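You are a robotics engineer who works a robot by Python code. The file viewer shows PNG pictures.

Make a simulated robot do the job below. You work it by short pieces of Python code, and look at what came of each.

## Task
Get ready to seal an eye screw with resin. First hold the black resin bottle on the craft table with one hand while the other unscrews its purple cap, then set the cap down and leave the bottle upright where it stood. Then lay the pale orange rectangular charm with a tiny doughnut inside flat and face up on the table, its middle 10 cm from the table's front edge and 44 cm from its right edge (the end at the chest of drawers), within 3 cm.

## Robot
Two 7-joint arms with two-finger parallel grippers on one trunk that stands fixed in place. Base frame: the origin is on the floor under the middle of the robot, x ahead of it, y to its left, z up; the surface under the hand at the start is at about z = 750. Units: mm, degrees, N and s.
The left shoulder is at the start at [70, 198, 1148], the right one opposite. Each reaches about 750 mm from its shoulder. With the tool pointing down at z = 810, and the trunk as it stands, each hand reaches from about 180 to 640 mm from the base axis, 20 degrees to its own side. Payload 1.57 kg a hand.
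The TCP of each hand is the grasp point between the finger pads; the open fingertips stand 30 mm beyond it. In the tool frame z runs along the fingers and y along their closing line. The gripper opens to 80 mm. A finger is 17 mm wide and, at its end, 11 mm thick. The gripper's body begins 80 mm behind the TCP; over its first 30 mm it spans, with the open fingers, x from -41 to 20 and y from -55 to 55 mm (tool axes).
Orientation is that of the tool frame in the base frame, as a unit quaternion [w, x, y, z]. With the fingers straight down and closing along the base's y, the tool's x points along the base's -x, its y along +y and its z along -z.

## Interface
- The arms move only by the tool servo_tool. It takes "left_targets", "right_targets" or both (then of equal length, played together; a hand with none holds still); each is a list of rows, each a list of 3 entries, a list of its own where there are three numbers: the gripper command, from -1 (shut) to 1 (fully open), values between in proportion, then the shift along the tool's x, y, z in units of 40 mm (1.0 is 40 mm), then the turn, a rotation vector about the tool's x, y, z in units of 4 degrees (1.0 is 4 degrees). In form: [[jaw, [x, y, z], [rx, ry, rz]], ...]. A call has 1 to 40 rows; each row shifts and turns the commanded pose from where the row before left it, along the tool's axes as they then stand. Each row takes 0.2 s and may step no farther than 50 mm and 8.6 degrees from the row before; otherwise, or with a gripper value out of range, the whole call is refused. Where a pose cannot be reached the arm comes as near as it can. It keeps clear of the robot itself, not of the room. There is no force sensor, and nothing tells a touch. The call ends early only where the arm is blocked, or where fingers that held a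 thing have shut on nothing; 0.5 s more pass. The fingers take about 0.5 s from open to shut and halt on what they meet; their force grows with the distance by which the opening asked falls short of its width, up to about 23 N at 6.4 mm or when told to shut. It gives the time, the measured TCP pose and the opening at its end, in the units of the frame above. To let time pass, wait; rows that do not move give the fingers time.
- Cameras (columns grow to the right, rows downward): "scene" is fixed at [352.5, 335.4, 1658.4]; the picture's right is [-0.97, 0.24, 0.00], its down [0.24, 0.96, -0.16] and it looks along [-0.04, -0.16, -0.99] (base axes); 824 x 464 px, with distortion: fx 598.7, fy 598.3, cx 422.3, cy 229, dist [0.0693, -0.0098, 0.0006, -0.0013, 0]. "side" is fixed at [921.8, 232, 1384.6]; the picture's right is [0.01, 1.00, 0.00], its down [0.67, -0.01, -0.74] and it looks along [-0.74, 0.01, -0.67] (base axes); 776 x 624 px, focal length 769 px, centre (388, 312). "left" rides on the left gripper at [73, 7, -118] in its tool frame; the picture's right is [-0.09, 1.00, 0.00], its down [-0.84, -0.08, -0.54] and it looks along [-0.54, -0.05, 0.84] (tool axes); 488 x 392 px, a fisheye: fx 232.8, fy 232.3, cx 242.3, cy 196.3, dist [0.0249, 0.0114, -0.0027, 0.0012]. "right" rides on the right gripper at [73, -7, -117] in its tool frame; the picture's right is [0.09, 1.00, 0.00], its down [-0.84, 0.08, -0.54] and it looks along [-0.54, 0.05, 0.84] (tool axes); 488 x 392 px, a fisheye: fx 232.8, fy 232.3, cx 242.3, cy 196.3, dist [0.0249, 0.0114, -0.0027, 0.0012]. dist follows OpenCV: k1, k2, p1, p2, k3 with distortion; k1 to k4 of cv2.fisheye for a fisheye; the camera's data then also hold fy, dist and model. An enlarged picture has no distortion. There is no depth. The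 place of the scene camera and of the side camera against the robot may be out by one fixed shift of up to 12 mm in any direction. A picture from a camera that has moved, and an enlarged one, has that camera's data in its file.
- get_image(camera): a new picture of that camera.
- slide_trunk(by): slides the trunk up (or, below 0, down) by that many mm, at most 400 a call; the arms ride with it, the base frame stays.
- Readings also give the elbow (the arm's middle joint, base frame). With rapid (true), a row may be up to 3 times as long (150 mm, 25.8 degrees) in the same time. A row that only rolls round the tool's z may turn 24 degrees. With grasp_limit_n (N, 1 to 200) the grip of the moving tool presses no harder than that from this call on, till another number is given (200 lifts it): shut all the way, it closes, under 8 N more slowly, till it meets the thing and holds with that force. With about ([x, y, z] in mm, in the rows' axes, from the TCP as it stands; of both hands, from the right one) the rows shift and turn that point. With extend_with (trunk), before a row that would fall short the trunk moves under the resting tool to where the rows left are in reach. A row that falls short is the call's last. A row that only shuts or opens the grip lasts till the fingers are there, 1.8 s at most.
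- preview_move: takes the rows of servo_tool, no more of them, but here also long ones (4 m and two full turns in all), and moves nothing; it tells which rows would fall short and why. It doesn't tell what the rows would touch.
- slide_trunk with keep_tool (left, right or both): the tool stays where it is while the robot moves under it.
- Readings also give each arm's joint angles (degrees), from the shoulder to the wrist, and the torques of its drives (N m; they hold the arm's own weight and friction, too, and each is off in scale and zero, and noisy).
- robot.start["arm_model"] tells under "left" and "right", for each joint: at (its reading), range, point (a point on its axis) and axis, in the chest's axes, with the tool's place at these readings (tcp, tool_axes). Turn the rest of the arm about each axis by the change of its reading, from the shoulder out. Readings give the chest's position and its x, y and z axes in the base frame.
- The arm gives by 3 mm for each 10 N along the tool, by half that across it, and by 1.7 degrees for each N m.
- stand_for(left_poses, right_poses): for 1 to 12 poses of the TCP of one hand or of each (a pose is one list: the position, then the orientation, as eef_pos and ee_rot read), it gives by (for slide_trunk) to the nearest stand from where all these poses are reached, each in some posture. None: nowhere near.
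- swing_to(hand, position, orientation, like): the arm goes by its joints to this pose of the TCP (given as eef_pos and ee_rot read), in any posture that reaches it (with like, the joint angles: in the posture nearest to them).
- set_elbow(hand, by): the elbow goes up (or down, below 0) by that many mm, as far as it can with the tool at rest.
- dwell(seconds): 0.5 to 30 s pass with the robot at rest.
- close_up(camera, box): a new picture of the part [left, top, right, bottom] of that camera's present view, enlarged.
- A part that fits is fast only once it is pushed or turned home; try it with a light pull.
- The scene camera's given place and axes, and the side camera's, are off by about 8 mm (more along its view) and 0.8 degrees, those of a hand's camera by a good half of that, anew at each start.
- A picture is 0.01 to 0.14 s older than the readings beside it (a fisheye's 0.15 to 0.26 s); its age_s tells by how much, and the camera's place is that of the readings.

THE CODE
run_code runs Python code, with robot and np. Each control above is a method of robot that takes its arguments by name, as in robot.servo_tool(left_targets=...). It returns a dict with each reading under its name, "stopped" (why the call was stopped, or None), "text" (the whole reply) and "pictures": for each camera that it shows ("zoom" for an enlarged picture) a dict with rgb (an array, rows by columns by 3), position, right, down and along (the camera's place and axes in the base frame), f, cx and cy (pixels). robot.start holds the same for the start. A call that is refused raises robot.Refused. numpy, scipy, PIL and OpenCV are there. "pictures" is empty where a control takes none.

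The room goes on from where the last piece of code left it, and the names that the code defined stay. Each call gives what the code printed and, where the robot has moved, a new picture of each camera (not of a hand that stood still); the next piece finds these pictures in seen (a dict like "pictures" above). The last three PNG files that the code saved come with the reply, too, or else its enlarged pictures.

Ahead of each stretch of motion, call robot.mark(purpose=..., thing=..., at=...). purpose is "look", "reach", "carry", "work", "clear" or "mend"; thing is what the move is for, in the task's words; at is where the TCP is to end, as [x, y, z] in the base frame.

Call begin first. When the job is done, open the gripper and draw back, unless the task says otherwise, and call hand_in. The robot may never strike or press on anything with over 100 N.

Request:
begin()

```text
The code runs in /workdir/runs/start0.
clock: 0.0
left_eef_pos: [309.4, 399.3, 1118.4]
left_ee_rot: [-0.001, 0.0, 1.0, 0.0]
left_grip_width: 79.9
left_joint angles: [30.4, 131.8, -12.5, 118.9, 132.4, -91.7, 13.5]
left_joint torques: [3.24, 7.44, 5.58, -3.3, -0.71, -0.02, -0.06]
left_elbow: [10.3, 388.5, 1300.2]
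right_eef_pos: [383.3, 75.6, 1080.0]
right_ee_rot: [0.0, 0.0, 1.0, 0.0]
right_grip_width: 80.0
right_joint angles: [118.7, 6.3, -99.4, 73.4, -61.1, 92.7, -114.6]
right_joint torques: [11.18, 1.66, 5.61, -2.16, 0.74, 0.03, -0.06]
right_elbow: [291.2, -196.6, 1263.3]
trunk travel left (down, up): [-722.0, 218.0]
chest position: [1.8, 2.1, 1149.2]
chest axes: [[1.0, 0.0, -0.0019], [0.0, 1.0, -0.0014], [0.0019, 0.0014, 1.0]]
at 0 s; pictures: scene, right, left, side
```

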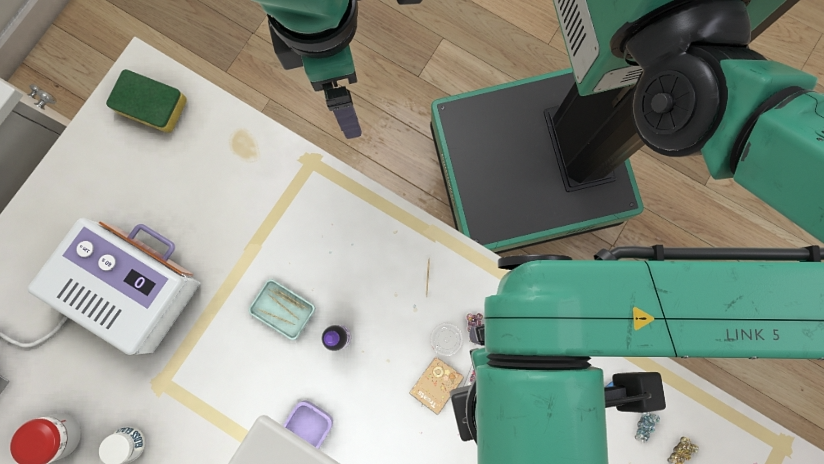

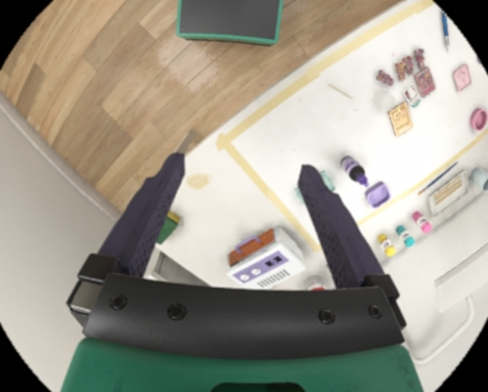

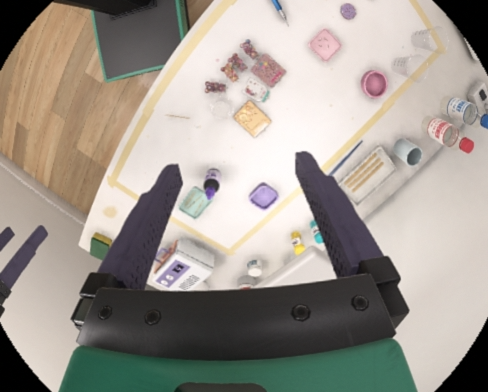

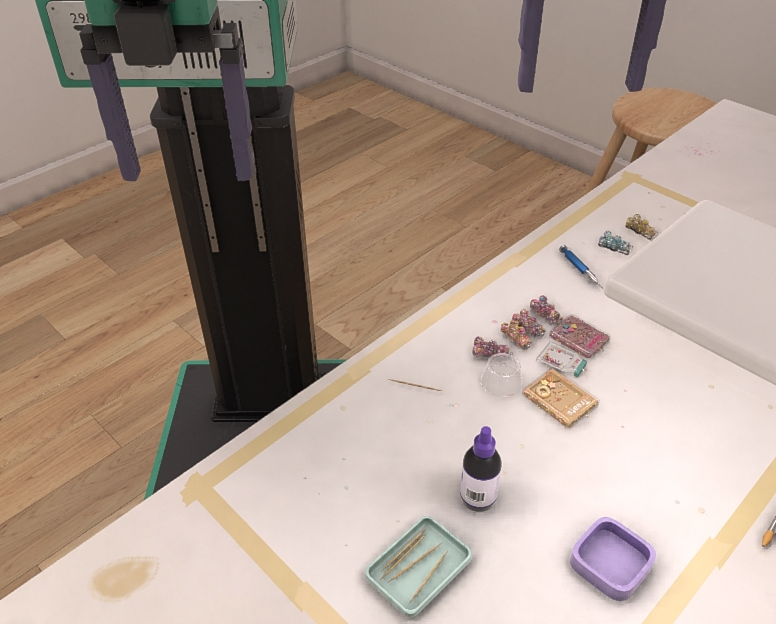

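```python
import numpy as np, cv2
from PIL import Image
S=robot.start
print(S.keys())
for k,p in S['pictures'].items():
    print(k,{a:(b if a!='rgb' else b.shape) for a,b in p.items()})
print(S['arm_model'])
r=robot.close_up(camera='side',box=[420,400,550,530]); z1=r['pictures']['zoom']
print({a:(b if a!='rgb' else b.shape) for a,b in z1.items()})
r=robot.close_up(camera='side',box=[460,280,630,440]); z2=r['pictures']['zoom']
r=robot.close_up(camera='scene',box=[300,290,500,430]); z3=r['pictures']['zoom']
```

```text
dict_keys(['stopped', 'text', 'clock', 'left_eef_pos', 'left_ee_rot', 'left_grip_width', 'left_joint angles', 'left_joint torques', 'left_elbow', 'right_eef_pos', 'right_ee_rot', 'right_grip_width', 'right_joint angles', 'right_joint torques', 'right_elbow', 'trunk travel left (down, up)', 'chest position', 'chest axes', 'pictures', 'arm_model'])
scene {'position': array([ 352.5,  335.4, 1658.4]), 'right': array([-0.9704,  0.2414,  0.    ]), 'down': array([ 0.2382,  0.9578, -0.1612]), 'along': array([-0.0389, -0.1564, -0.9869]), 'f': 598.7, 'cx': 422.3, 'cy': 229.0, 'fy': 598.3, 'dist': array([ 0.0693, -0.0098,  0.0006, -0.0013,  0.    ]), 'model': 'radial', 'age_s': 0.069, 'rgb': (464, 824, 3)}
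right {'position': array([ 310.8,   68.6, 1197.7]), 'right': array([-0.093 ,  0.9956,  0.0016]), 'down': array([0.8372, 0.0773, 0.5415]), 'along': array([ 0.539 ,  0.0517, -0.8407]), 'f': 232.8, 'cx': 242.3, 'cy': 196.3, 'fy': 232.3, 'dist': array([ 0.0249,  0.0114, -0.0027,  0.0012]), 'model': 'fisheye', 'age_s': 0.165, 'rgb': (392, 488, 3)}
left {'position': array([ 235.2,  407.3, 1235.1]), 'right': array([ 0.0924,  0.9958, -0.0019]), 'down': array([ 0.8368, -0.0766,  0.542 ]), 'along': array([ 0.5396, -0.0517, -0.8403]), 'f': 232.8, 'cx': 242.3, 'cy': 196.3, 'fy': 232.3, 'dist': array([ 0.0249,  0.0114, -0.0027,  0.0012]), 'model': 'fisheye', 'age_s': 0.208, 'rgb': (392, 488, 3)}
side {'position': array([ 921.8,  232. , 1384.6]), 'right': array([0.0096, 1.    , 0.    ]), 'down': array([ 0.669 , -0.0064, -0.7433]), 'along': array([-0.7432,  0.0072, -0.669 ]), 'f': 768.9, 'cx': 388.0, 'cy': 312.0, 'age_s': 0.083, 'rgb': (624, 776, 3)}
{'left': {'at': [30.36, 131.85, -12.5, 118.9, 132.35, -91.73, 13.51], 'range': [[-66.0, 170.0], [-23.0, 147.0], [-147.0, 147.0], [2.0, 144.0], [-164.0, 164.0], [-115.0, 115.0], [-172.0, 172.0]], 'point': [[67.8, 131.9, 0.6], [67.8, 196.7, 0.7], [42.4, 252.5, 43.9], [8.9, 386.7, 154.5], [101.8, 385.4, 176.4], [303.6, 395.9, 183.1], [303.8, 396.1, 128.1]], 'axis': [[0.0, -1.0, -0.0014], [0.8619, -0.0007, 0.5071], [0.3383, -0.7441, -0.5761], [0.1822, 0.6524, -0.7357], [-0.9718, 0.2336, -0.0335], [-0.2336, -0.9723, -0.0043], [-0.0042, -0.0034, 1.0]], 'slides': [False, False, False, False, False, False, False], 'tcp': [304.5, 396.6, -26.9], 'tool_axes': [[-1.0, -0.0001, -0.0042], [-0.0001, 1.0, 0.0034], [0.0042, 0.0034, -1.0]]}, 'right': {'at': [118.69, 6.32, -99.43, 73.4, -61.1, 92.66, -114.61], 'range': [[-66.0, 170.0], [-23.0, 147.0], [-147.0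, 147.0], [2.0, 144.0], [-164.0, 164.0], [-115.0, 115.0], [-172.0, 172.0]], 'point': [[67.8, -135.1, 0.2], [67.8, -200.0, 0.2], [133.1, -208.3, 36.0], [290.2, -200.4, 117.2], [350.0, -128.3, 135.3], [378.4, 71.7, 145.0], [378.6, 71.9, 90.0]], 'axis': [[0.0, -1.0, -0.0014], [0.4818, 0.0012, -0.8763], [0.871, -0.1107, 0.4787], [-0.4594, 0.1616, 0.8734], [0.4157, 0.9081, 0.0506], [-0.9092, 0.4163, -0.002], [0.0035, 0.003, -1.0]], 'slides': [False, False, False, False, False, False, False], 'tcp': [379.1, 72.4, -65.0], 'tool_axes': [[-1.0, -0.0001, -0.0035], [-0.0001, 1.0, 0.003], [0.0035, 0.003, -1.0]]}}
{'position': array([ 921.8,  232. , 1384.6]), 'right': array([0.0096, 1.    , 0.    ]), 'down': array([ 0.669 , -0.0064, -0.7433]), 'along': array([-0.7432,  0.0072, -0.669 ]), 'f': 3690.9, 'cx': -77.6, 'cy': -422.4, 'age_s': 0.083, 'rgb': (624, 776, 3)}
at 0 s; pictures: 002_zoom.png, 003_zoom.png, 004_zoom.png
```

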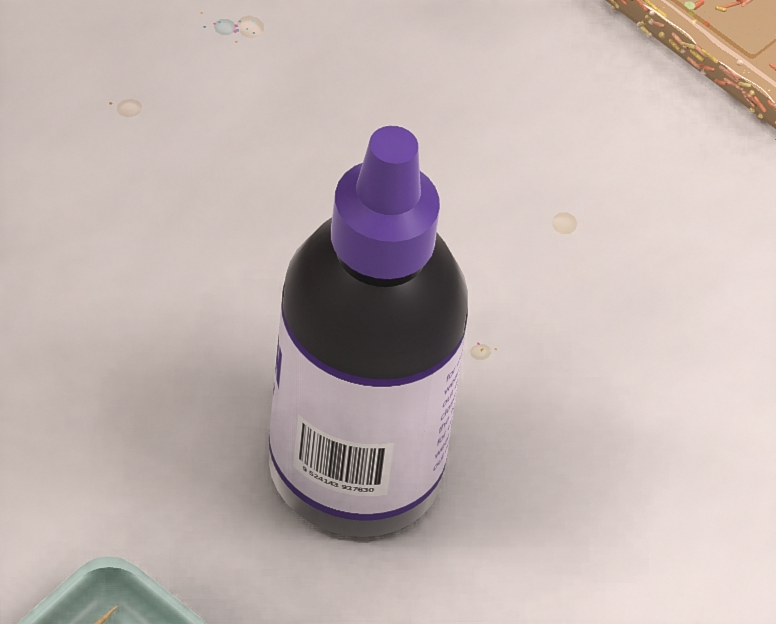

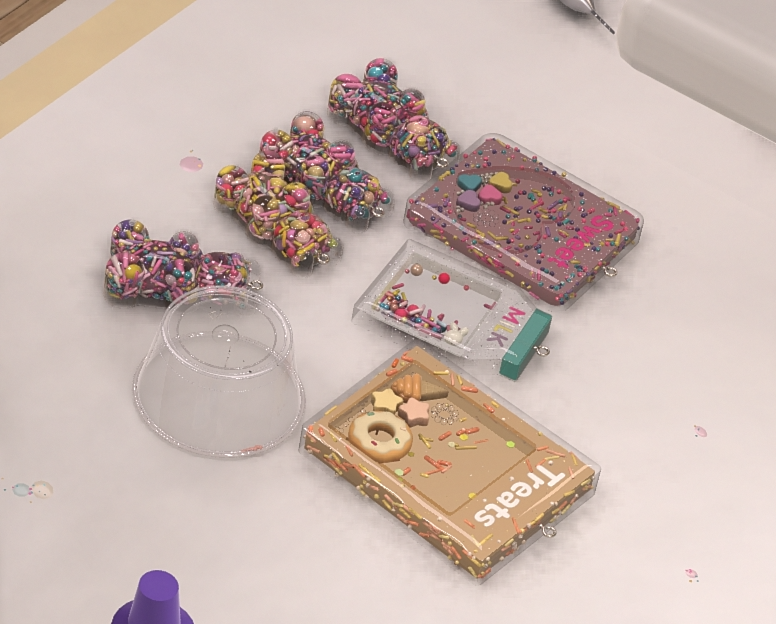

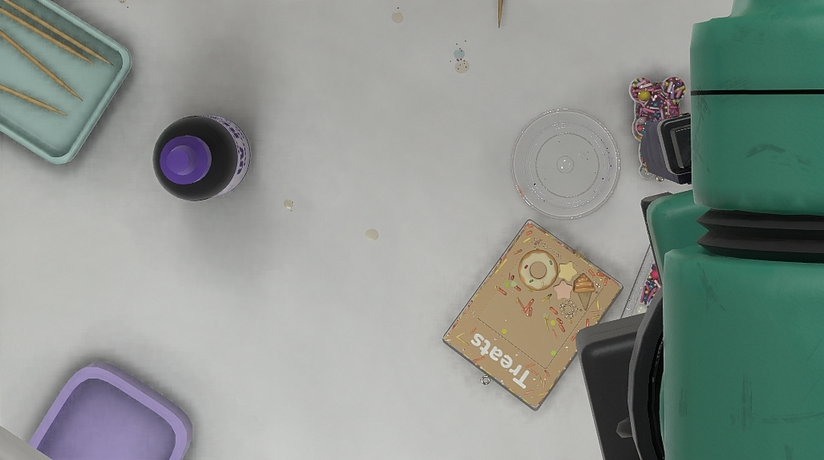

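```python
from scipy.spatial.transform import Rotation as Rot
from scipy.optimize import least_squares
np.set_printoptions(precision=2,suppress=True,linewidth=160)
def camR(p): return np.array([p['right'],p['down'],p['along']]).T
def nrm(p,uv):
    uv=np.array(uv,float).reshape(-1,1,2)
    K=np.array([[p['f'],0,p['cx']],[0,p.get('fy',p['f']),p['cy']],[0,0,1]])
    if p.get('model')=='fisheye':
        n=cv2.fisheye.undistortPoints(uv,K,np.array(p['dist'],float))
    elif p.get('dist') is not None:
        n=cv2.undistortPoints(uv,K,np.array(p['dist'],float))
    else:
        n=cv2.undistortPoints(uv,K,None)
    n=n.reshape(-1,2)
    return np.c_[n,np.ones(len(n))]
def ray(p,uv):
    d=nrm(p,uv)@camR(p).T
    return d/np.linalg.norm(d,axis=1,keepdims=True)
def onz(p,uv,z):
    d=ray(p,uv); o=np.array(p['position'],float)
    return np.squeeze(o+d*((z-o[2])/d[:,2:3]))
def proj(p,X):
    X=np.array(X,float).reshape(-1,3)
    c=(X-p['position'])@camR(p)
    K=np.array([[p['f'],0,p['cx']],[0,p.get('fy',p['f']),p['cy']],[0,0,1]])
    if p.get('model')=='fisheye':
        uv,_=cv2.fisheye.projectPoints(c.reshape(-1,1,3),np.zeros(3),np.zeros(3),K,np.array(p['dist'],float))
    else:
        uv,_=cv2.projectPoints(c.reshape(-1,1,3),np.zeros(3),np.zeros(3),K,np.array(p['dist'],float) if p.get('dist') is not None else None)
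    return np.squeeze(uv)
def tri(obs):
    A=np.zeros((3,3));b=np.zeros(3)
    L=[]
    for p,uv in obs:
        d=ray(p,uv)[0];o=np.array(p['position'],float)
        M=np.eye(3)-np.outer(d,d);A+=M;b+=M@o;L.append((M,o))
    X=np.linalg.solve(A,b)
    return X,[round(float(np.linalg.norm(M@(X-o))),1) for M,o in L]
P0=S['pictures']
print('cap top',tri([(z1,(394,144)),(z3,(178,160))]))
print('drop a',tri([(z1,(565,223)),(z3,(372,234))]))
print('drop b',tri([(z1,(481,351)),(z3,(289,205))]))
print('drop c',tri([(z1,(129,107)),(z3,(398,16))]))
print('drop d',tri([(z1,(250,26)),(z3,(461,66))]))
for a,b in [((305,425),(529,219)),((411,346),(624,285)),((601,466),(538,409)),((482,562),(443,340)),((548,531),(486,380)),((381,430),(538,270))]:
    print(tri([(z2,a),(z3,b)]))
print('corner',onz(P0['scene'],(135,37),750))
r=robot.close_up(camera='scene',box=[0,0,412,232]); z4=r['pictures']['zoom']
r=robot.close_up(camera='left',box=[160,30,320,230]); z5=r['pictures']['zoom']
r=robot.close_up(camera='right',box=[310,40,460,220]); z6=r['pictures']['zoom']
```

```text
cap top (array([477.37, 322.46, 840.82]), [2.6, 2.6])
drop a (array([415.09, 374.71, 737.11]), [3.4, 3.4])
drop b (array([448.66, 352.63, 736.63]), [2.9, 2.9])
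drop c (array([380.3 , 281.27, 735.88]), [2.9, 2.9])
drop d (array([357.53, 310.48, 737.11]), [2.7, 2.7])
(array([344.44, 385.03, 748.95]), [3.5, 3.5])
(array([309.97, 422.64, 744.86]), [2.5, 2.5])
(array([360.89, 465.86, 749.01]), [3.7, 3.7])
(array([394.49, 426.69, 748.1 ]), [3.3, 3.3])
(array([380.21, 448.42, 743.94]), [3.2, 3.2])
(array([345.9 , 407.17, 748.08]), [3.0, 3.0])
corner [ 683.87 -218.23  750.  ]
at 0 s; pictures: 005_zoom.png, 006_zoom.png, 007_zoom.png
```

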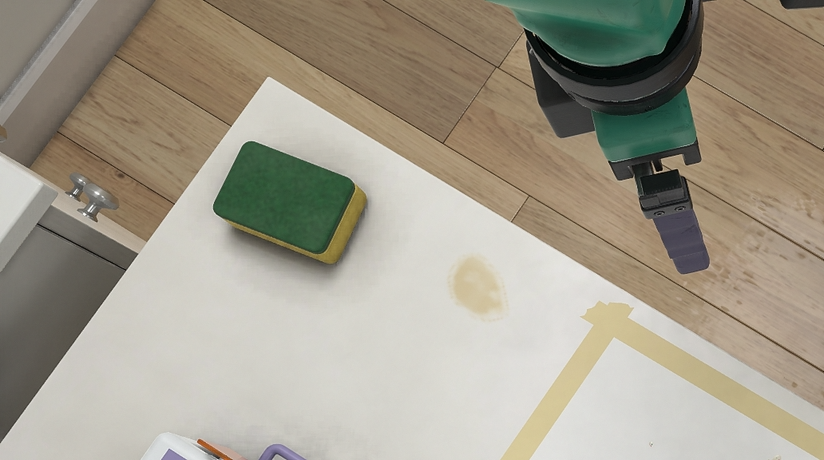

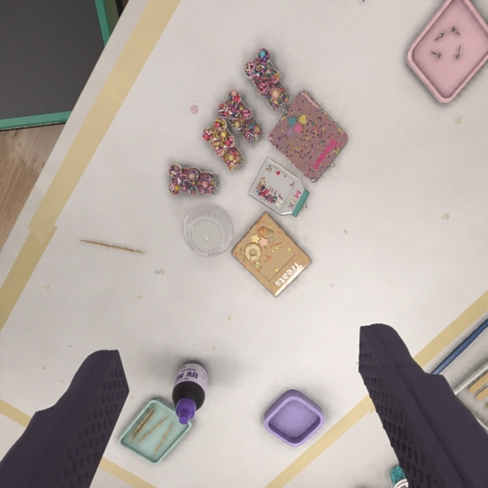

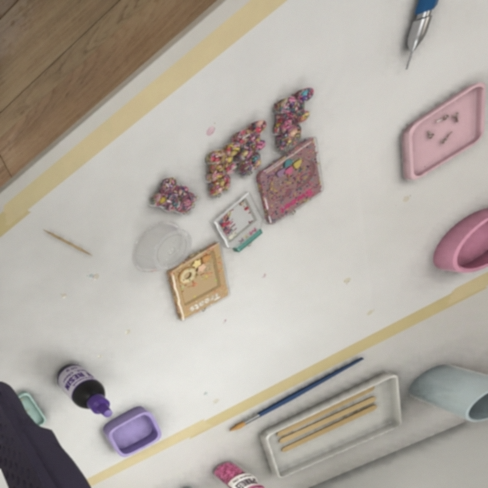

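```python
SZ={'scene':(824,464),'side':(776,624),'left':(488,392),'right':(488,392)}
def zoomat(cam,p,X,zf=6):
    uv=proj(p,X); W,H=SZ[cam]
    w=W/zf/2; h=H/zf/2
    if cam in('left','right'): h=w
    u=min(max(uv[0],w),W-w); v=min(max(uv[1],h),H-h)
    return robot.close_up(camera=cam,box=[int(round(u-w)),int(round(v-h)),int(round(u+w)),int(round(v+h))])['pictures']['zoom']
def ortho(p,c,half,res,z):
    n=int(2*half/res)
    # image: rows = -x (up is +x), cols = -y (right is -y)
    g=(np.arange(n)-(n-1)/2)*res
    Xs=c[0]-g[:,None]+0*g[None,:]; Ys=c[1]-g[None,:]+0*g[:,None]
    P=np.stack([Xs,Ys,np.full_like(Xs,z)],-1).reshape(-1,3)
    uv=proj(p,P).reshape(n,n,2).astype(np.float32)
    return cv2.remap(p['rgb'],uv[...,0],uv[...,1],cv2.INTER_LINEAR)
marks={'tapecorner':onz(P0['side'],(197,487),750),'stain':onz(P0['side'],(125,578),750),'pick':onz(P0['side'],(430,395),750),'joint':onz(P0['side'],(355,375),750),'drops':onz(P0['side'],(520,460),750),'joint2':onz(P0['side'],(718,555),750),'d2':onz(P0['side'],(650,440),750),'joint3':onz(P0['side'],(520,260),750)}
Z0={}
rows=[]
for n,X in marks.items():
    row=[]
    for cam in ['scene','side','left','right']:
        z=zoomat(cam,P0[cam],X); Z0[n,cam]=z
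        row.append(ortho(z,X,60,0.4,750))
    rows.append(np.hstack(row)); print(n,X)
Image.fromarray(np.vstack(rows[:4])).save('a.png')
Image.fromarray(np.vstack(rows[4:])).save('b.png')
```

```text
tapecorner [472.58  48.27 750.  ]
stain [568.89   1.04 750.  ]
pick [353.92 283.78 750.  ]
joint [322.94 200.49 750.  ]
drops [442.94 370.82 750.  ]
joint2 [551.36 536.95 750.  ]
d2 [418.63 509.68 750.  ]
joint3 [114.83 415.91 750.  ]
at 0 s; pictures: a.png, b.png
```

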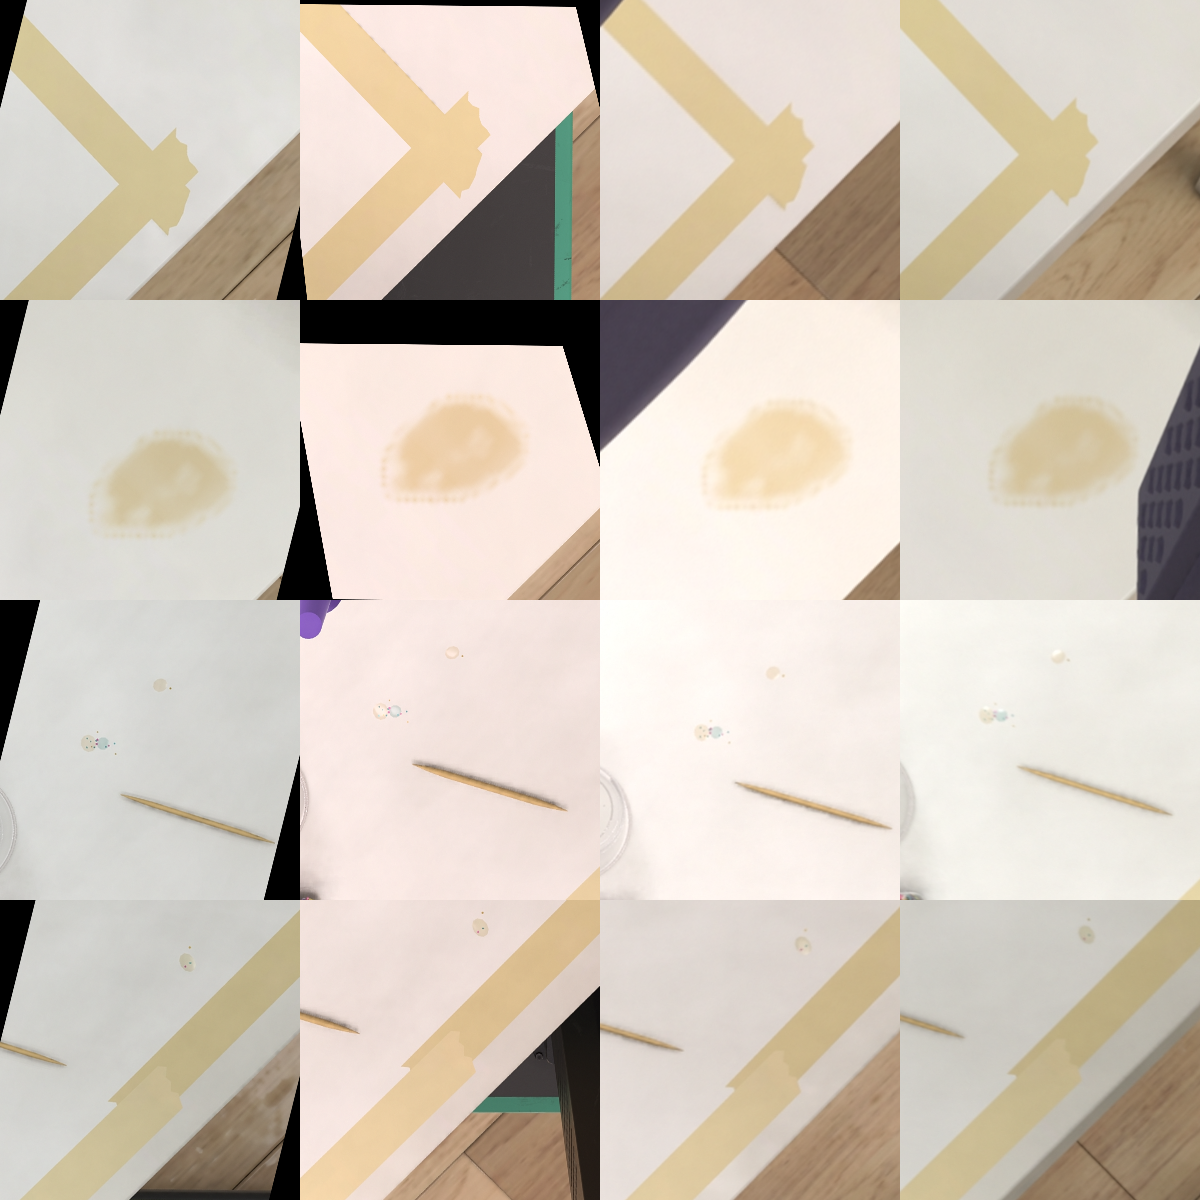

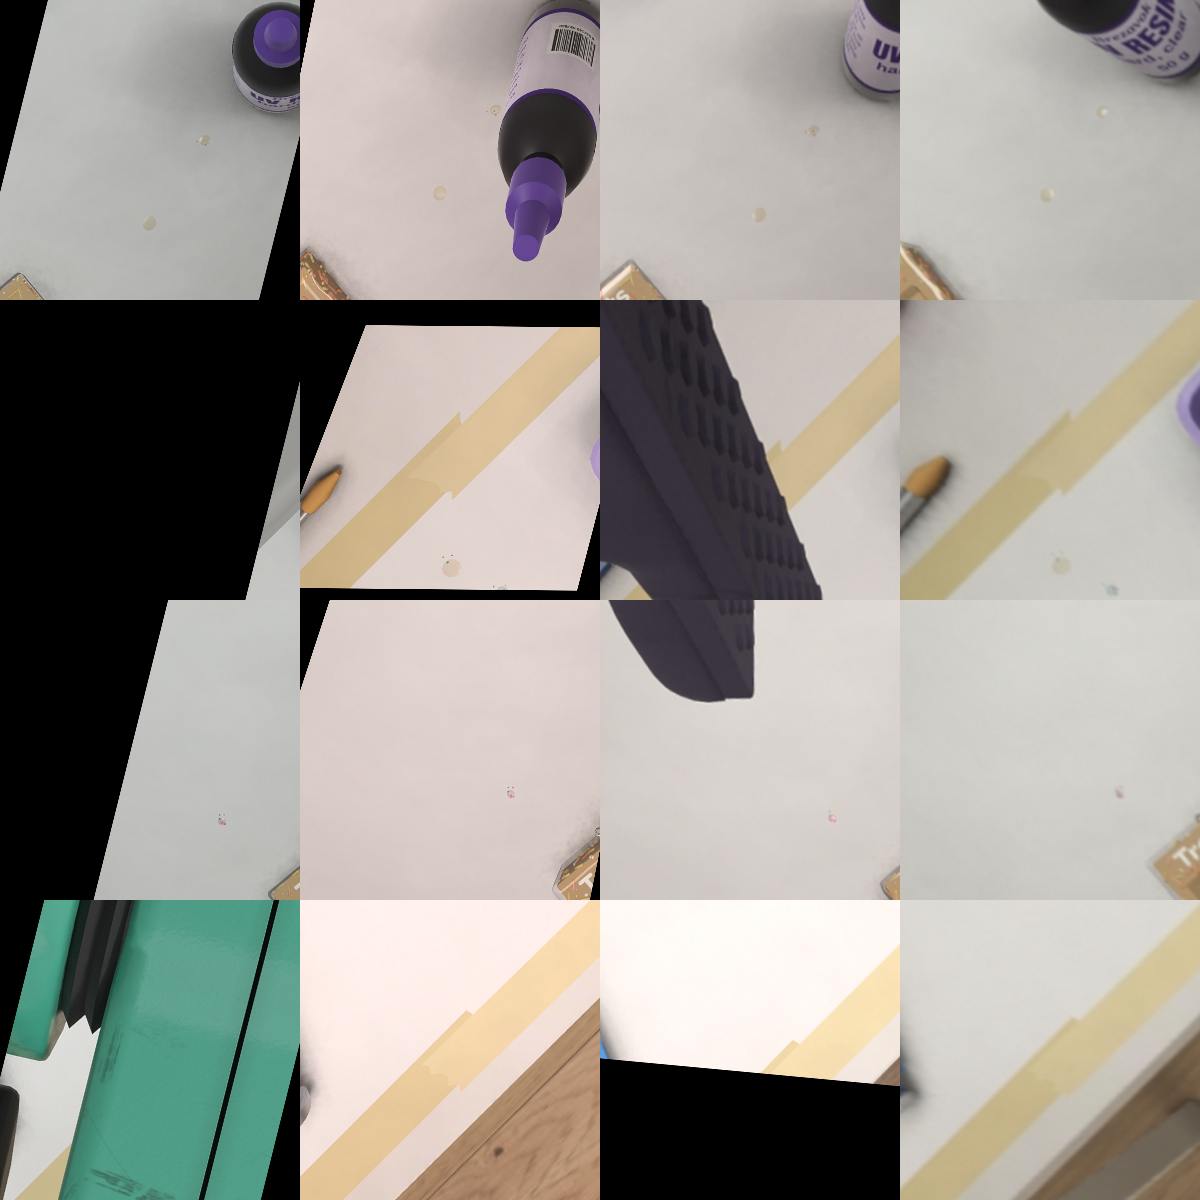

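```python
def o2w(c,uv,half=60,res=0.4,z=750):
    n=int(2*half/res)
    return np.array([c[0]-(uv[1]%n-(n-1)/2)*res,c[1]-(uv[0]%n-(n-1)/2)*res,z])
cams=['scene','side','left','right']
M={
'tc_in':('tapecorner',[(119,184),(411,148),(734,160),(1019,155)]),
'tc_a':('tapecorner',[(176,128),(468,91),(791,101),(1075,98)]),
'tc_b':('tapecorner',[(168,236),(460,199),(785,212),(1068,206)]),
'stain':('stain',[(141,515),(433,478),(756,484),(1042,482)]),
'c':('pick',[(160,685),(452,652),(773,673),(1058,656)]),
'd':('pick',[(103,743),(395,711),(716,732),(1002,715)]),
'e':('joint',[(187,962),(480,927),(803,945),(1086,934)]),
'j':('joint',[(107,1101),(401,1067),(725,1087),(1007,1074)]),
'b':('drops',[(204,140),(494,110),(813,131),(1102,112)]),
'a':('drops',[(149,223),(440,193),(759,215),(1047,195)]),
'j2':('joint2',[None,(460,412),(781,440),(1070,410)]),
'j2d':('joint2',[None,(451,568),None,(1061,566)]),
'pk':('d2',[(222,821),(511,793),(832,818),(1119,793)]),
'j3':('joint3',[None,(467,1010),(793,1040),(1073,1017)]),
}
OBS=[] # (ptname, camkey, pic, uv)
for n,(m,l) in M.items():
    for cam,uv in zip(cams,l):
        if uv is None: continue
        X=o2w(marks[m],uv); OBS.append((n,cam,Z0[m,cam],proj(Z0[m,cam],X)))
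zs1=robot.close_up(camera='side',box=[80,70,280,210])['pictures']['zoom']
zs2=robot.close_up(camera='side',box=[500,0,680,130])['pictures']['zoom']
zs3=robot.close_up(camera='scene',box=[280,70,420,150])['pictures']['zoom']
```

```text
at 0 s; pictures: 040_zoom.png, 041_zoom.png, 042_zoom.png
```

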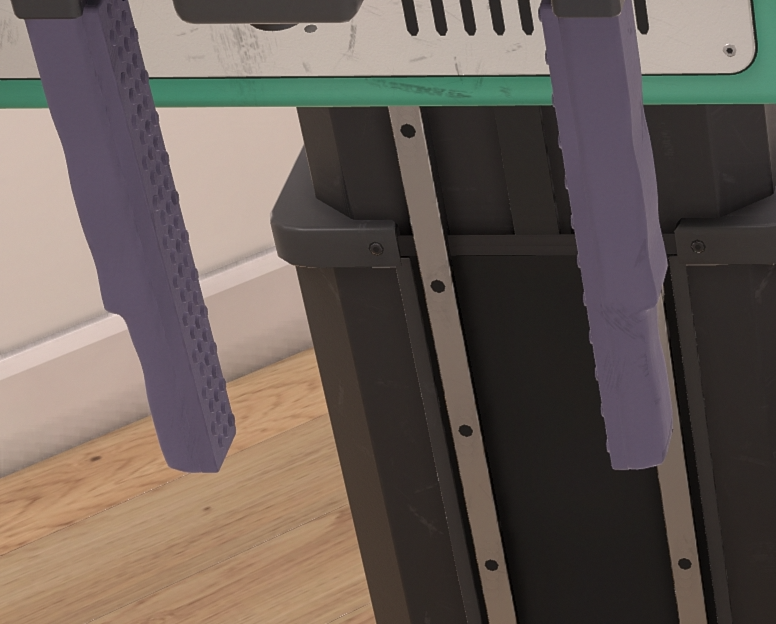

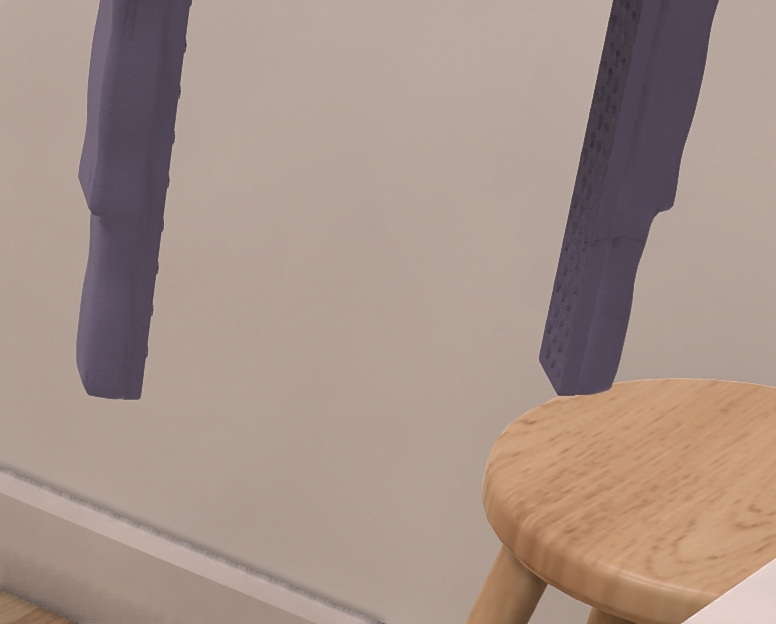

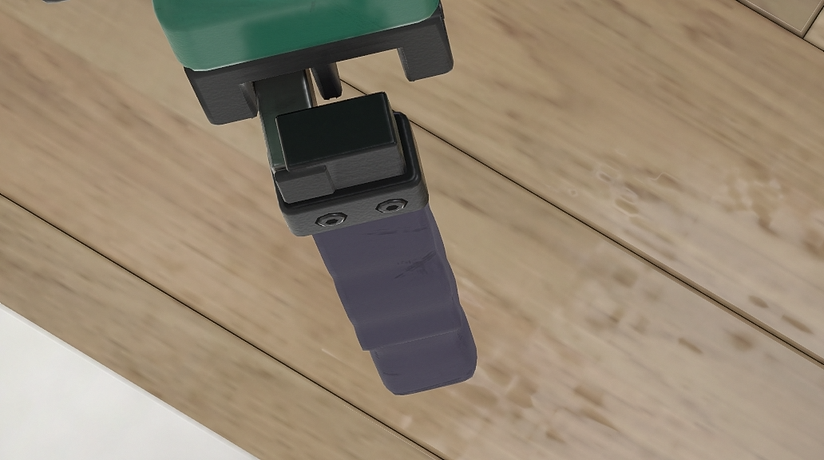

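```python
zl=zoomat('left',P0['left'],[480,322,800]); zr=zoomat('right',P0['right'],[480,322,800]); zc=zoomat('scene',P0['scene'],[477,322,800])
```

```text
at 0 s; pictures: 043_zoom.png, 044_zoom.png, 045_zoom.png
```

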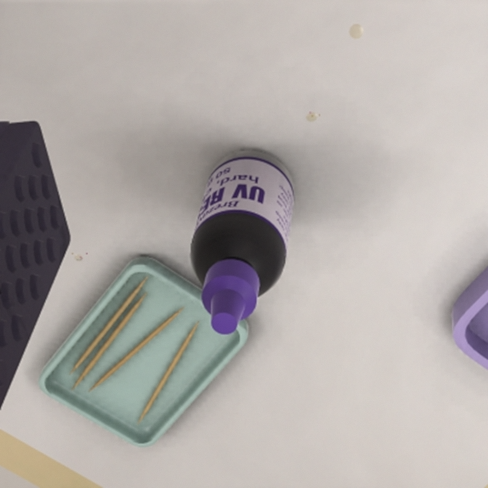

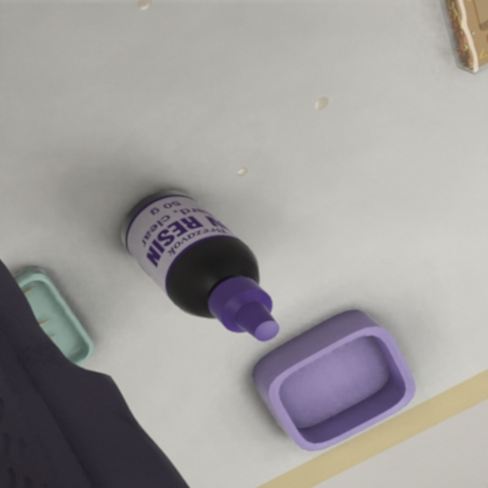

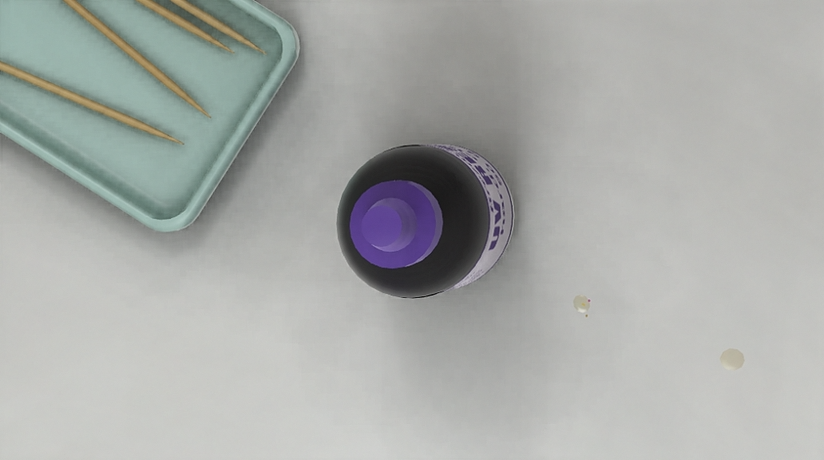

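```python
def qR(q): return Rot.from_quat([q[1],q[2],q[3],q[0]]).as_matrix()
def Rq(R):
    q=Rot.from_matrix(R).as_quat(); return [float(q[3]),float(q[0]),float(q[1]),float(q[2])]
def pose(r,h): return np.array(r[h+'_eef_pos'],float),qR(r[h+'_ee_rot'])
FT={};ims=[]
for h in ['left','right']:
    p,R=pose(S,h);row=[]
    for s in(-1,1):
        z=zoomat(h,P0[h],p+R@[0,40*s,30]);FT[h,s]=z
        im=z['rgb'].copy()
        for x in(-8.5,8.5):
            u=proj(z,p+R@[x,40*s,30]);cv2.circle(im,(int(u[0]),int(u[1])),3,(255,0,0) if x>0 else (0,255,0),-1)
        row.append(im)
    ims.append(np.hstack(row))
Image.fromarray(np.vstack(ims)).save('a.png')
for z,h in((zs1,'right'),(zs2,'left')):
    p,R=pose(S,h)
    for s in(-1,1):
        for x in(-8.5,8.5): print(h,s,x,proj(z,p+R@[x,40*s,30]))
```

```text
right -1 -8.5 [219.65 473.03]
right -1 8.5 [238.46 429.26]
right 1 -8.5 [607.46 471.03]
right 1 8.5 [618.47 427.33]
left -1 -8.5 [138.82 400.22]
left -1 8.5 [126.13 361.06]
left 1 -8.5 [547.2  398.44]
left 1 8.5 [526.73 359.35]
at 0 s; pictures: a.png
```

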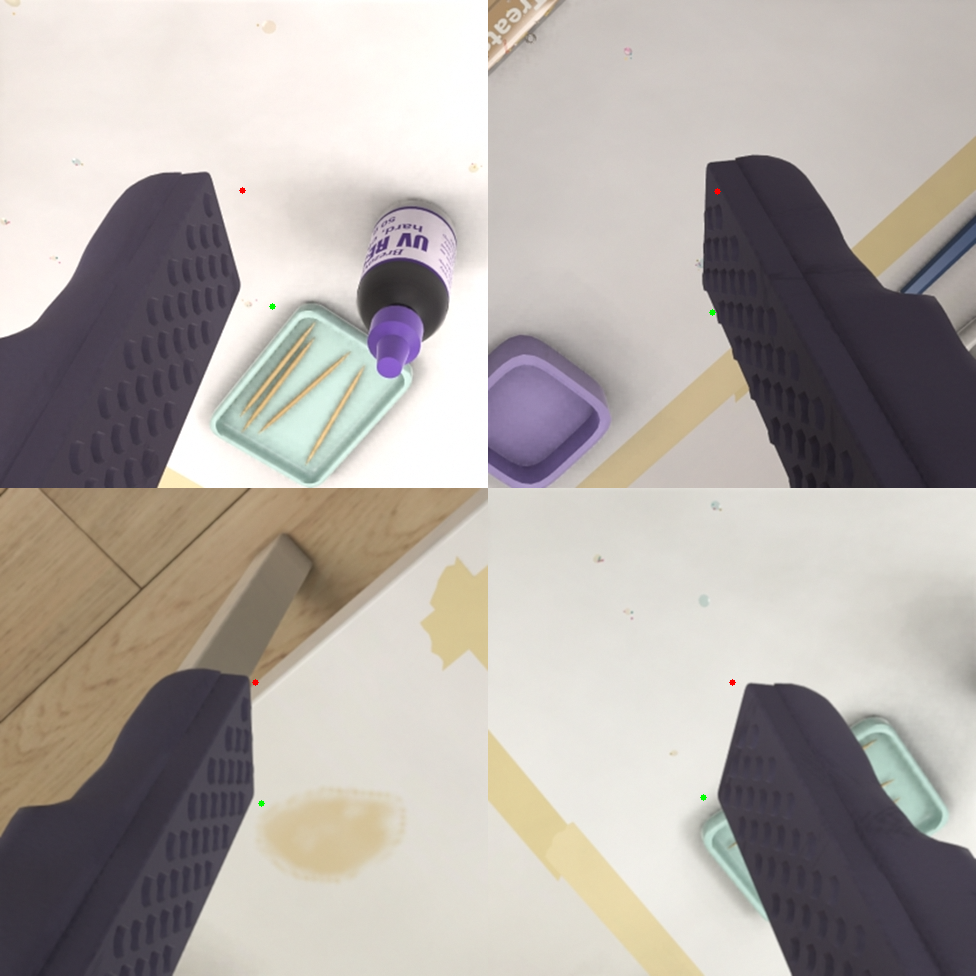

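```python
FOBS=[] # cam, pic, uv, p,R, sx, sy, width
def addf(cam,pic,uv,r,h,sx,sy):
    p,R=pose(r,h);FOBS.append((cam,pic,np.array(uv,float),p,R,sx,sy,r[h+'_grip_width']))
addf('left',FT['left',-1],(209,172),S,'left',1,-1);addf('left',FT['left',-1],(241,286),S,'left',-1,-1)
addf('left',FT['left',1],(707-488,163),S,'left',1,1);addf('left',FT['left',1],(703-488,283),S,'left',-1,1)
addf('right',FT['right',-1],(249,676-488),S,'right',1,-1);addf('right',FT['right',-1],(254,795-488),S,'right',-1,-1)
addf('right',FT['right',1],(748-488,683-488),S,'right',1,1);addf('right',FT['right',1],(718-488,796-488),S,'right',-1,1)
addf('side',zs1,(218,472),S,'right',-1,-1);addf('side',zs1,(236,430),S,'right',1,-1);addf('side',zs1,(613,469),S,'right',-1,1)
addf('side',zs2,(140,399),S,'left',-1,-1);addf('side',zs2,(558,395),S,'left',-1,1);addf('side',zs2,(539,359),S,'left',1,1)
OBS+= [('#cap','side',z1,np.array((394,144.))),('#cap','scene',zc,np.array((382,228.))),('#cap','left',zl,np.array((224,323.))),('#cap','right',zr,np.array((267,330.)))]
CORR={c:np.zeros(6) for c in cams}
def cor(p,cam,C=None):
    c=(C or CORR)[cam];R=camR(p);q=dict(p)
    q['position']=np.array(p['position'])+R@c[:3]
    R2=R@Rot.from_rotvec(np.radians(c[3:])).as_matrix()
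    q['right'],q['down'],q['along']=R2.T
    return q
def BA(zs=5,verbose=True):
    global CORR,PTS,ZT,FP
    names=sorted({o[0] for o in OBS})
    X0=np.array([tri([(o[2],o[3]) for o in OBS if o[0]==n])[0] for n in names])
    N=[nrm(o[2],o[3])[0] for o in OBS];N=[n/np.linalg.norm(n) for n in N]
    NF=[nrm(o[1],o[2])[0] for o in FOBS];NF=[n/np.linalg.norm(n) for n in NF]
    def un(x):
        return {c:x[6*i:6*i+6] for i,c in enumerate(cams)},x[24],x[25:28],x[28:].reshape(-1,3)
    def f(x):
        C,zt,fp,X=un(x);res=[]
        dR={c:Rot.from_rotvec(np.radians(C[c][3:])).as_matrix() for c in cams}
        def e(cam,pic,n,Xw,sig):
            R=camR(pic);v=dR[cam].T@(R.T@(Xw-pic['position'])-C[cam][:3])
            return np.cross(v,n)/sig
        for o,n in zip(OBS,N): res+=list(e(o[1],o[2],n,X[names.index(o[0])],0.5))
        for o,n in zip(FOBS,NF):
            cam,pic,uv,p,R,sx,sy,w=o
            res+=list(e(cam,pic,n,p+R@[sx*(8.5+fp[0]),sy*(w/2+fp[1]),30+fp[2]],0.3 if cam in('left','right') else 0.7))
        for n,x_ in zip(names,X):
            if n[0]!='#': res.append((x_[2]-zt)/0.3)
        for c in cams:
            s=(8,0.8) if c in('scene','side') else (3,0.45)
            res+=list(C[c][:3]/s[0])+list(C[c][3:]/s[1])
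        res.append((zt-750)/zs);res+=list(fp/0.8)
        return np.array(res)
    x0=np.r_[np.zeros(24),750,0,0,0,X0.ravel()]
    s=least_squares(f,x0)
    CORR,ZT,FP,X=un(s.x);PTS=dict(zip(names,X))
    sd=np.sqrt(np.diag(np.linalg.inv(s.jac.T@s.jac)))
    if verbose:
        print('cost',s.cost,len(s.fun),'zt',ZT,sd[24],'fp',FP)
        for c in cams: print(c,CORR[c])
        for i,n in enumerate(names):
            if n[0]=='#': print(n,PTS[n],sd[28+3*i:31+3*i])
        print('max res',np.abs(s.fun).max(),np.argmax(np.abs(s.fun))//3)
BA()
```

```text
cost 9.666825149950116 252 zt 749.1810560729331 1.0904340224674158 fp [-0.32  0.87 -0.2 ]
scene [-3.46 -3.85 -1.16 -0.4  -0.38 -0.53]
side [ 4.08  5.21  2.4   0.5  -0.44  0.03]
left [ 1.26  2.53  2.51 -0.13  0.4   0.65]
right [-1.69  1.22  2.22  0.3   0.43 -0.33]
#cap [484.01 322.   850.45] [0.63 0.48 1.03]
max res 1.4339932011970762 80
at 0 s; pictures: none, as the robot has not moved
```

```python
B=PTS['#cap'][:2].copy()
c1=cor(z1,'side')
# vertical plane through axis
def onaxis(p,uv,B,r=0):
    o=p['position'];h=o[:2]-B;h/=np.linalg.norm(h);d=ray(p,uv)[0]
    t=(r-(o[:2]-B)@h)/(d[:2]@h);X=o+t*d
    return np.array([(X[:2]-B)@[-h[1],h[0]],X[2]])
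for n,uv in [('top l',(370,144)),('top r',(418,146)),('nozbase l',(357,188)),('nozbase r',(421,190)),('cap sh l',(335,200)),('cap sh r',(440,205)),('cap bot l',(331,236)),('cap bot r',(436,240)),('body l',(282,305)),('body r',(468,315)),('bot l',(269,462)),('bot r',(446,470))]:
    print(n,onaxis(c1,uv,B))
for n,uv,r in [('nozbase',(388,213),6),('cap sh',(386,238),9.7),('cap bot',(383,279),9.7),('label top',(376,379),17.5),('label bot',(362,520),17.5),('bottom',(360,540),16.5)]:
    print(n,onaxis(c1,uv,B,r))
c2=cor(z2,'side');c3=cor(z3,'scene')
CH=[]
for a,b in [((305,425),(529,219)),((411,346),(624,285)),((601,466),(538,409)),((482,562),(443,340)),((548,531),(486,380)),((381,430),(538,270)),((225,332),(565,164))]:
    X,e=tri([(c2,a),(c3,b)]);print(X,e);CH.append(X)
CH=np.array(CH)
print('centre',CH[:4].mean(0),[np.linalg.norm(CH[i]-CH[(i+1)%4]) for i in range(4)])
print('cup rim',onz(c3,[(511,164),(621,164),(566,109),(566,219)],750))
print('milk',onz(c2,[(352,318),(464,372),(516,381),(548,340)],750))
print('milk top',onz(c2,[(356,303),(408,240),(499,357),(519,366),(551,316),(537,308)],760))
c4=cor(z4,'scene')
corner=onz(c4,(268,77),750);print('corner',corner)
fe=onz(c4,[(400,156),(600,280),(823,424)],750);re=onz(c4,[(146,242),(0,443)],750)
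print(fe,re)
for X in list(fe)+list(re): print(np.degrees(np.arctan2(*(X-corner)[1::-1])))
cs={c:cor(P0[c],c) for c in cams}
ims=[ortho(cs[c],[450,250],500,1.25,750) for c in ['scene','right']]
Image.fromarray(np.hstack(ims)).save('a.png')
ims=[ortho(cs[c],[450,450],500,1.25,750) for c in ['side','left']]
Image.fromarray(np.hstack(ims)).save('b.png')
```

```text
top l [ -4.42 849.39]
top r [  4.31 850.74]
nozbase l [ -5.87 836.37]
nozbase r [  5.89 838.44]
cap sh l [ -9.69 831.98]
cap sh r [  9.73 834.93]
cap bot l [ -9.71 821.26]
cap bot r [  9.88 824.6 ]
body l [-17.67 798.18]
body r [ 17.82 803.62]
bot l [-17.26 746.64]
bot r [ 18.07 753.19]
nozbase [  0.38 837.79]
cap sh [  0.57 835.09]
cap bot [  0.95 823.01]
label top [  1.94 802.81]
label bot [  2.66 757.02]
bottom [  2.77 748.74]
[351.86 382.4  760.22] [0.7, 0.7]
[317.36 419.27 755.9 ] [0.3, 0.3]
[367.13 462.36 759.28] [0.4, 0.4]
[400.86 423.86 758.96] [0.1, 0.1]
[386.49 445.22 754.64] [0.1, 0.1]
[353.05 404.25 759.14] [0.1, 0.1]
[330.92 361.61 776.03] [0.1, 0.1]
centre [359.3  421.97 758.59] [np.float64(50.67978861058051), np.float64(65.91277986002707), np.float64(51.19355098758846), np.float64(64.2015371077569)]
cup rim [[353.87 356.76 750.  ]
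 [305.63 368.23 750.  ]
 [323.93 338.69 750.  ]
 [335.52 386.1  750.  ]]
milk [[299.95 405.21 750.  ]
 [322.2  434.3  750.  ]
 [325.91 448.63 750.  ]
 [309.53 461.08 750.  ]]
milk top [[303.72 404.6  760.  ]
 [277.34 424.04 760.  ]
 [325.93 442.18 760.  ]
 [329.54 447.22 760.  ]
 [309.6  460.29 760.  ]
 [306.29 456.87 760.  ]]
corner [ 699.15 -215.52  750.  ]
[[ 606.72 -123.85  750.  ]
 [ 471.33   14.58  750.  ]
 [ 326.87  167.74  750.  ]] [[ 816.02 -100.15  750.  ]
 [ 949.74   34.27  750.  ]]
135.23562492270887
134.71403978242594
134.16699975545973
44.62943790595262
44.908852549606415
at 0 s; pictures: a.png, b.png
```

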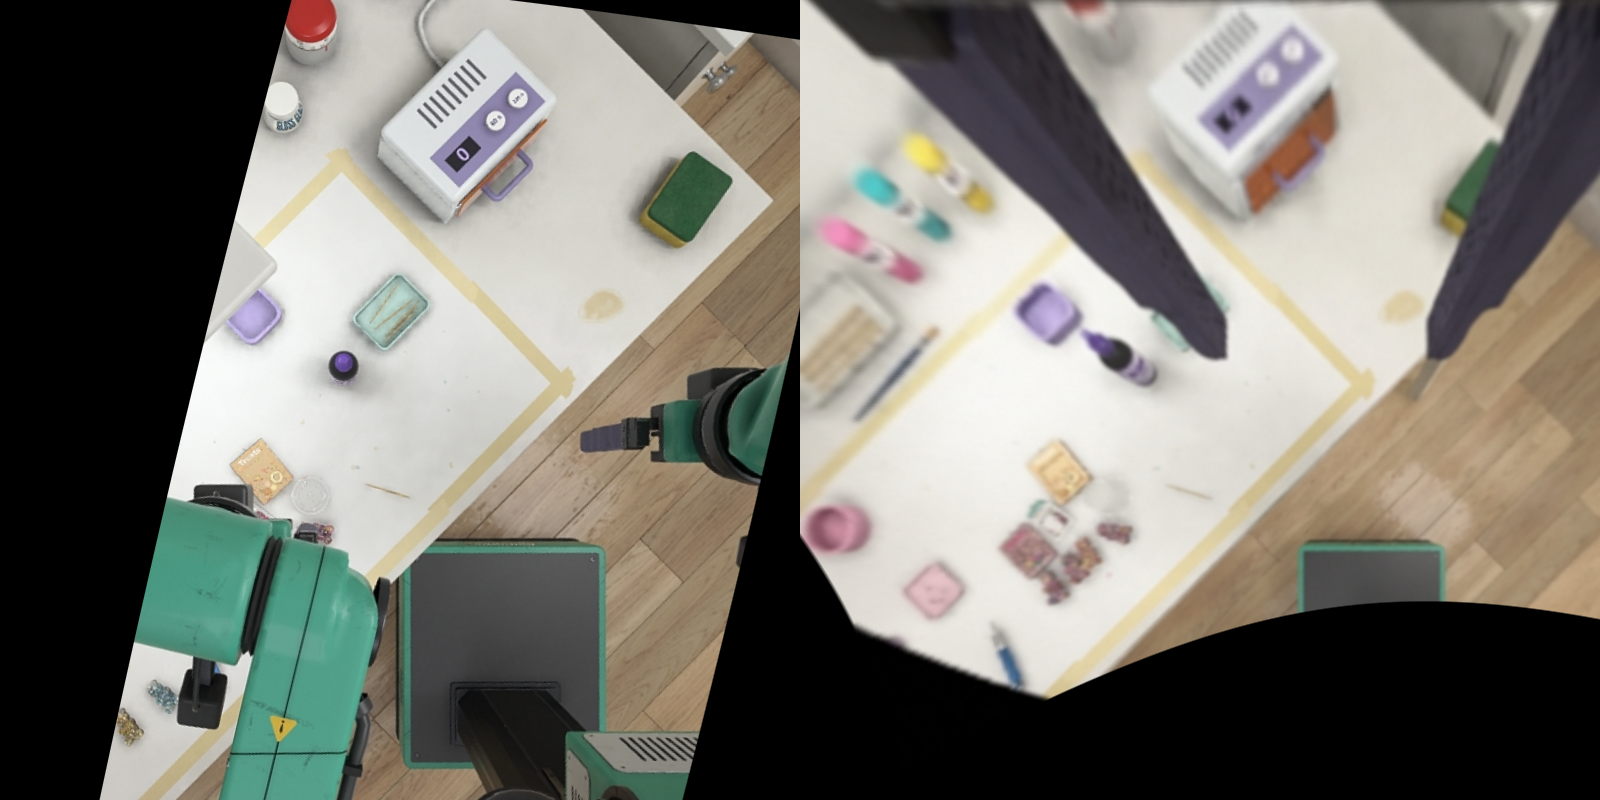

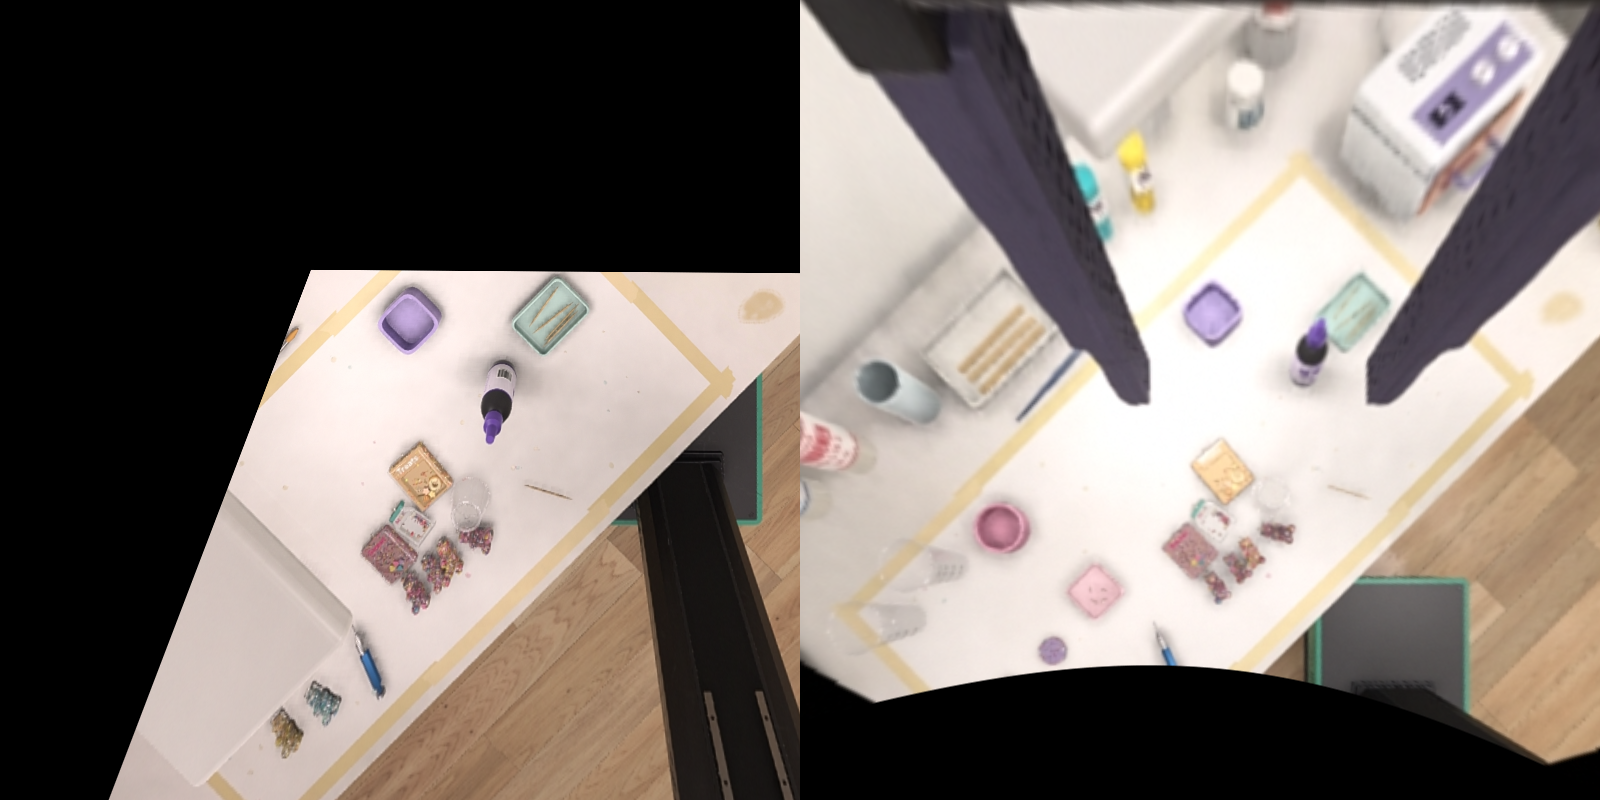

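```python
for uv in [(608,280),(705,202)]:
    print(uv,tri([(cs['scene'],(262,416)),(cs['side'],uv)]))
a=robot.close_up(camera='left',box=[130,190,400,310])['pictures']['zoom']
b=robot.close_up(camera='right',box=[370,200,488,380])['pictures']['zoom']
c=robot.close_up(camera='scene',box=[0,200,420,464])['pictures']['zoom']
```

```text
(608, 280) (array([ 528.55,  380.95, 1056.77]), [0.8, 0.8])
(705, 202) (array([ 522.55,  401.92, 1115.07]), [28.2, 28.2])
at 0 s; pictures: 050_zoom.png, 051_zoom.png, 052_zoom.png
```

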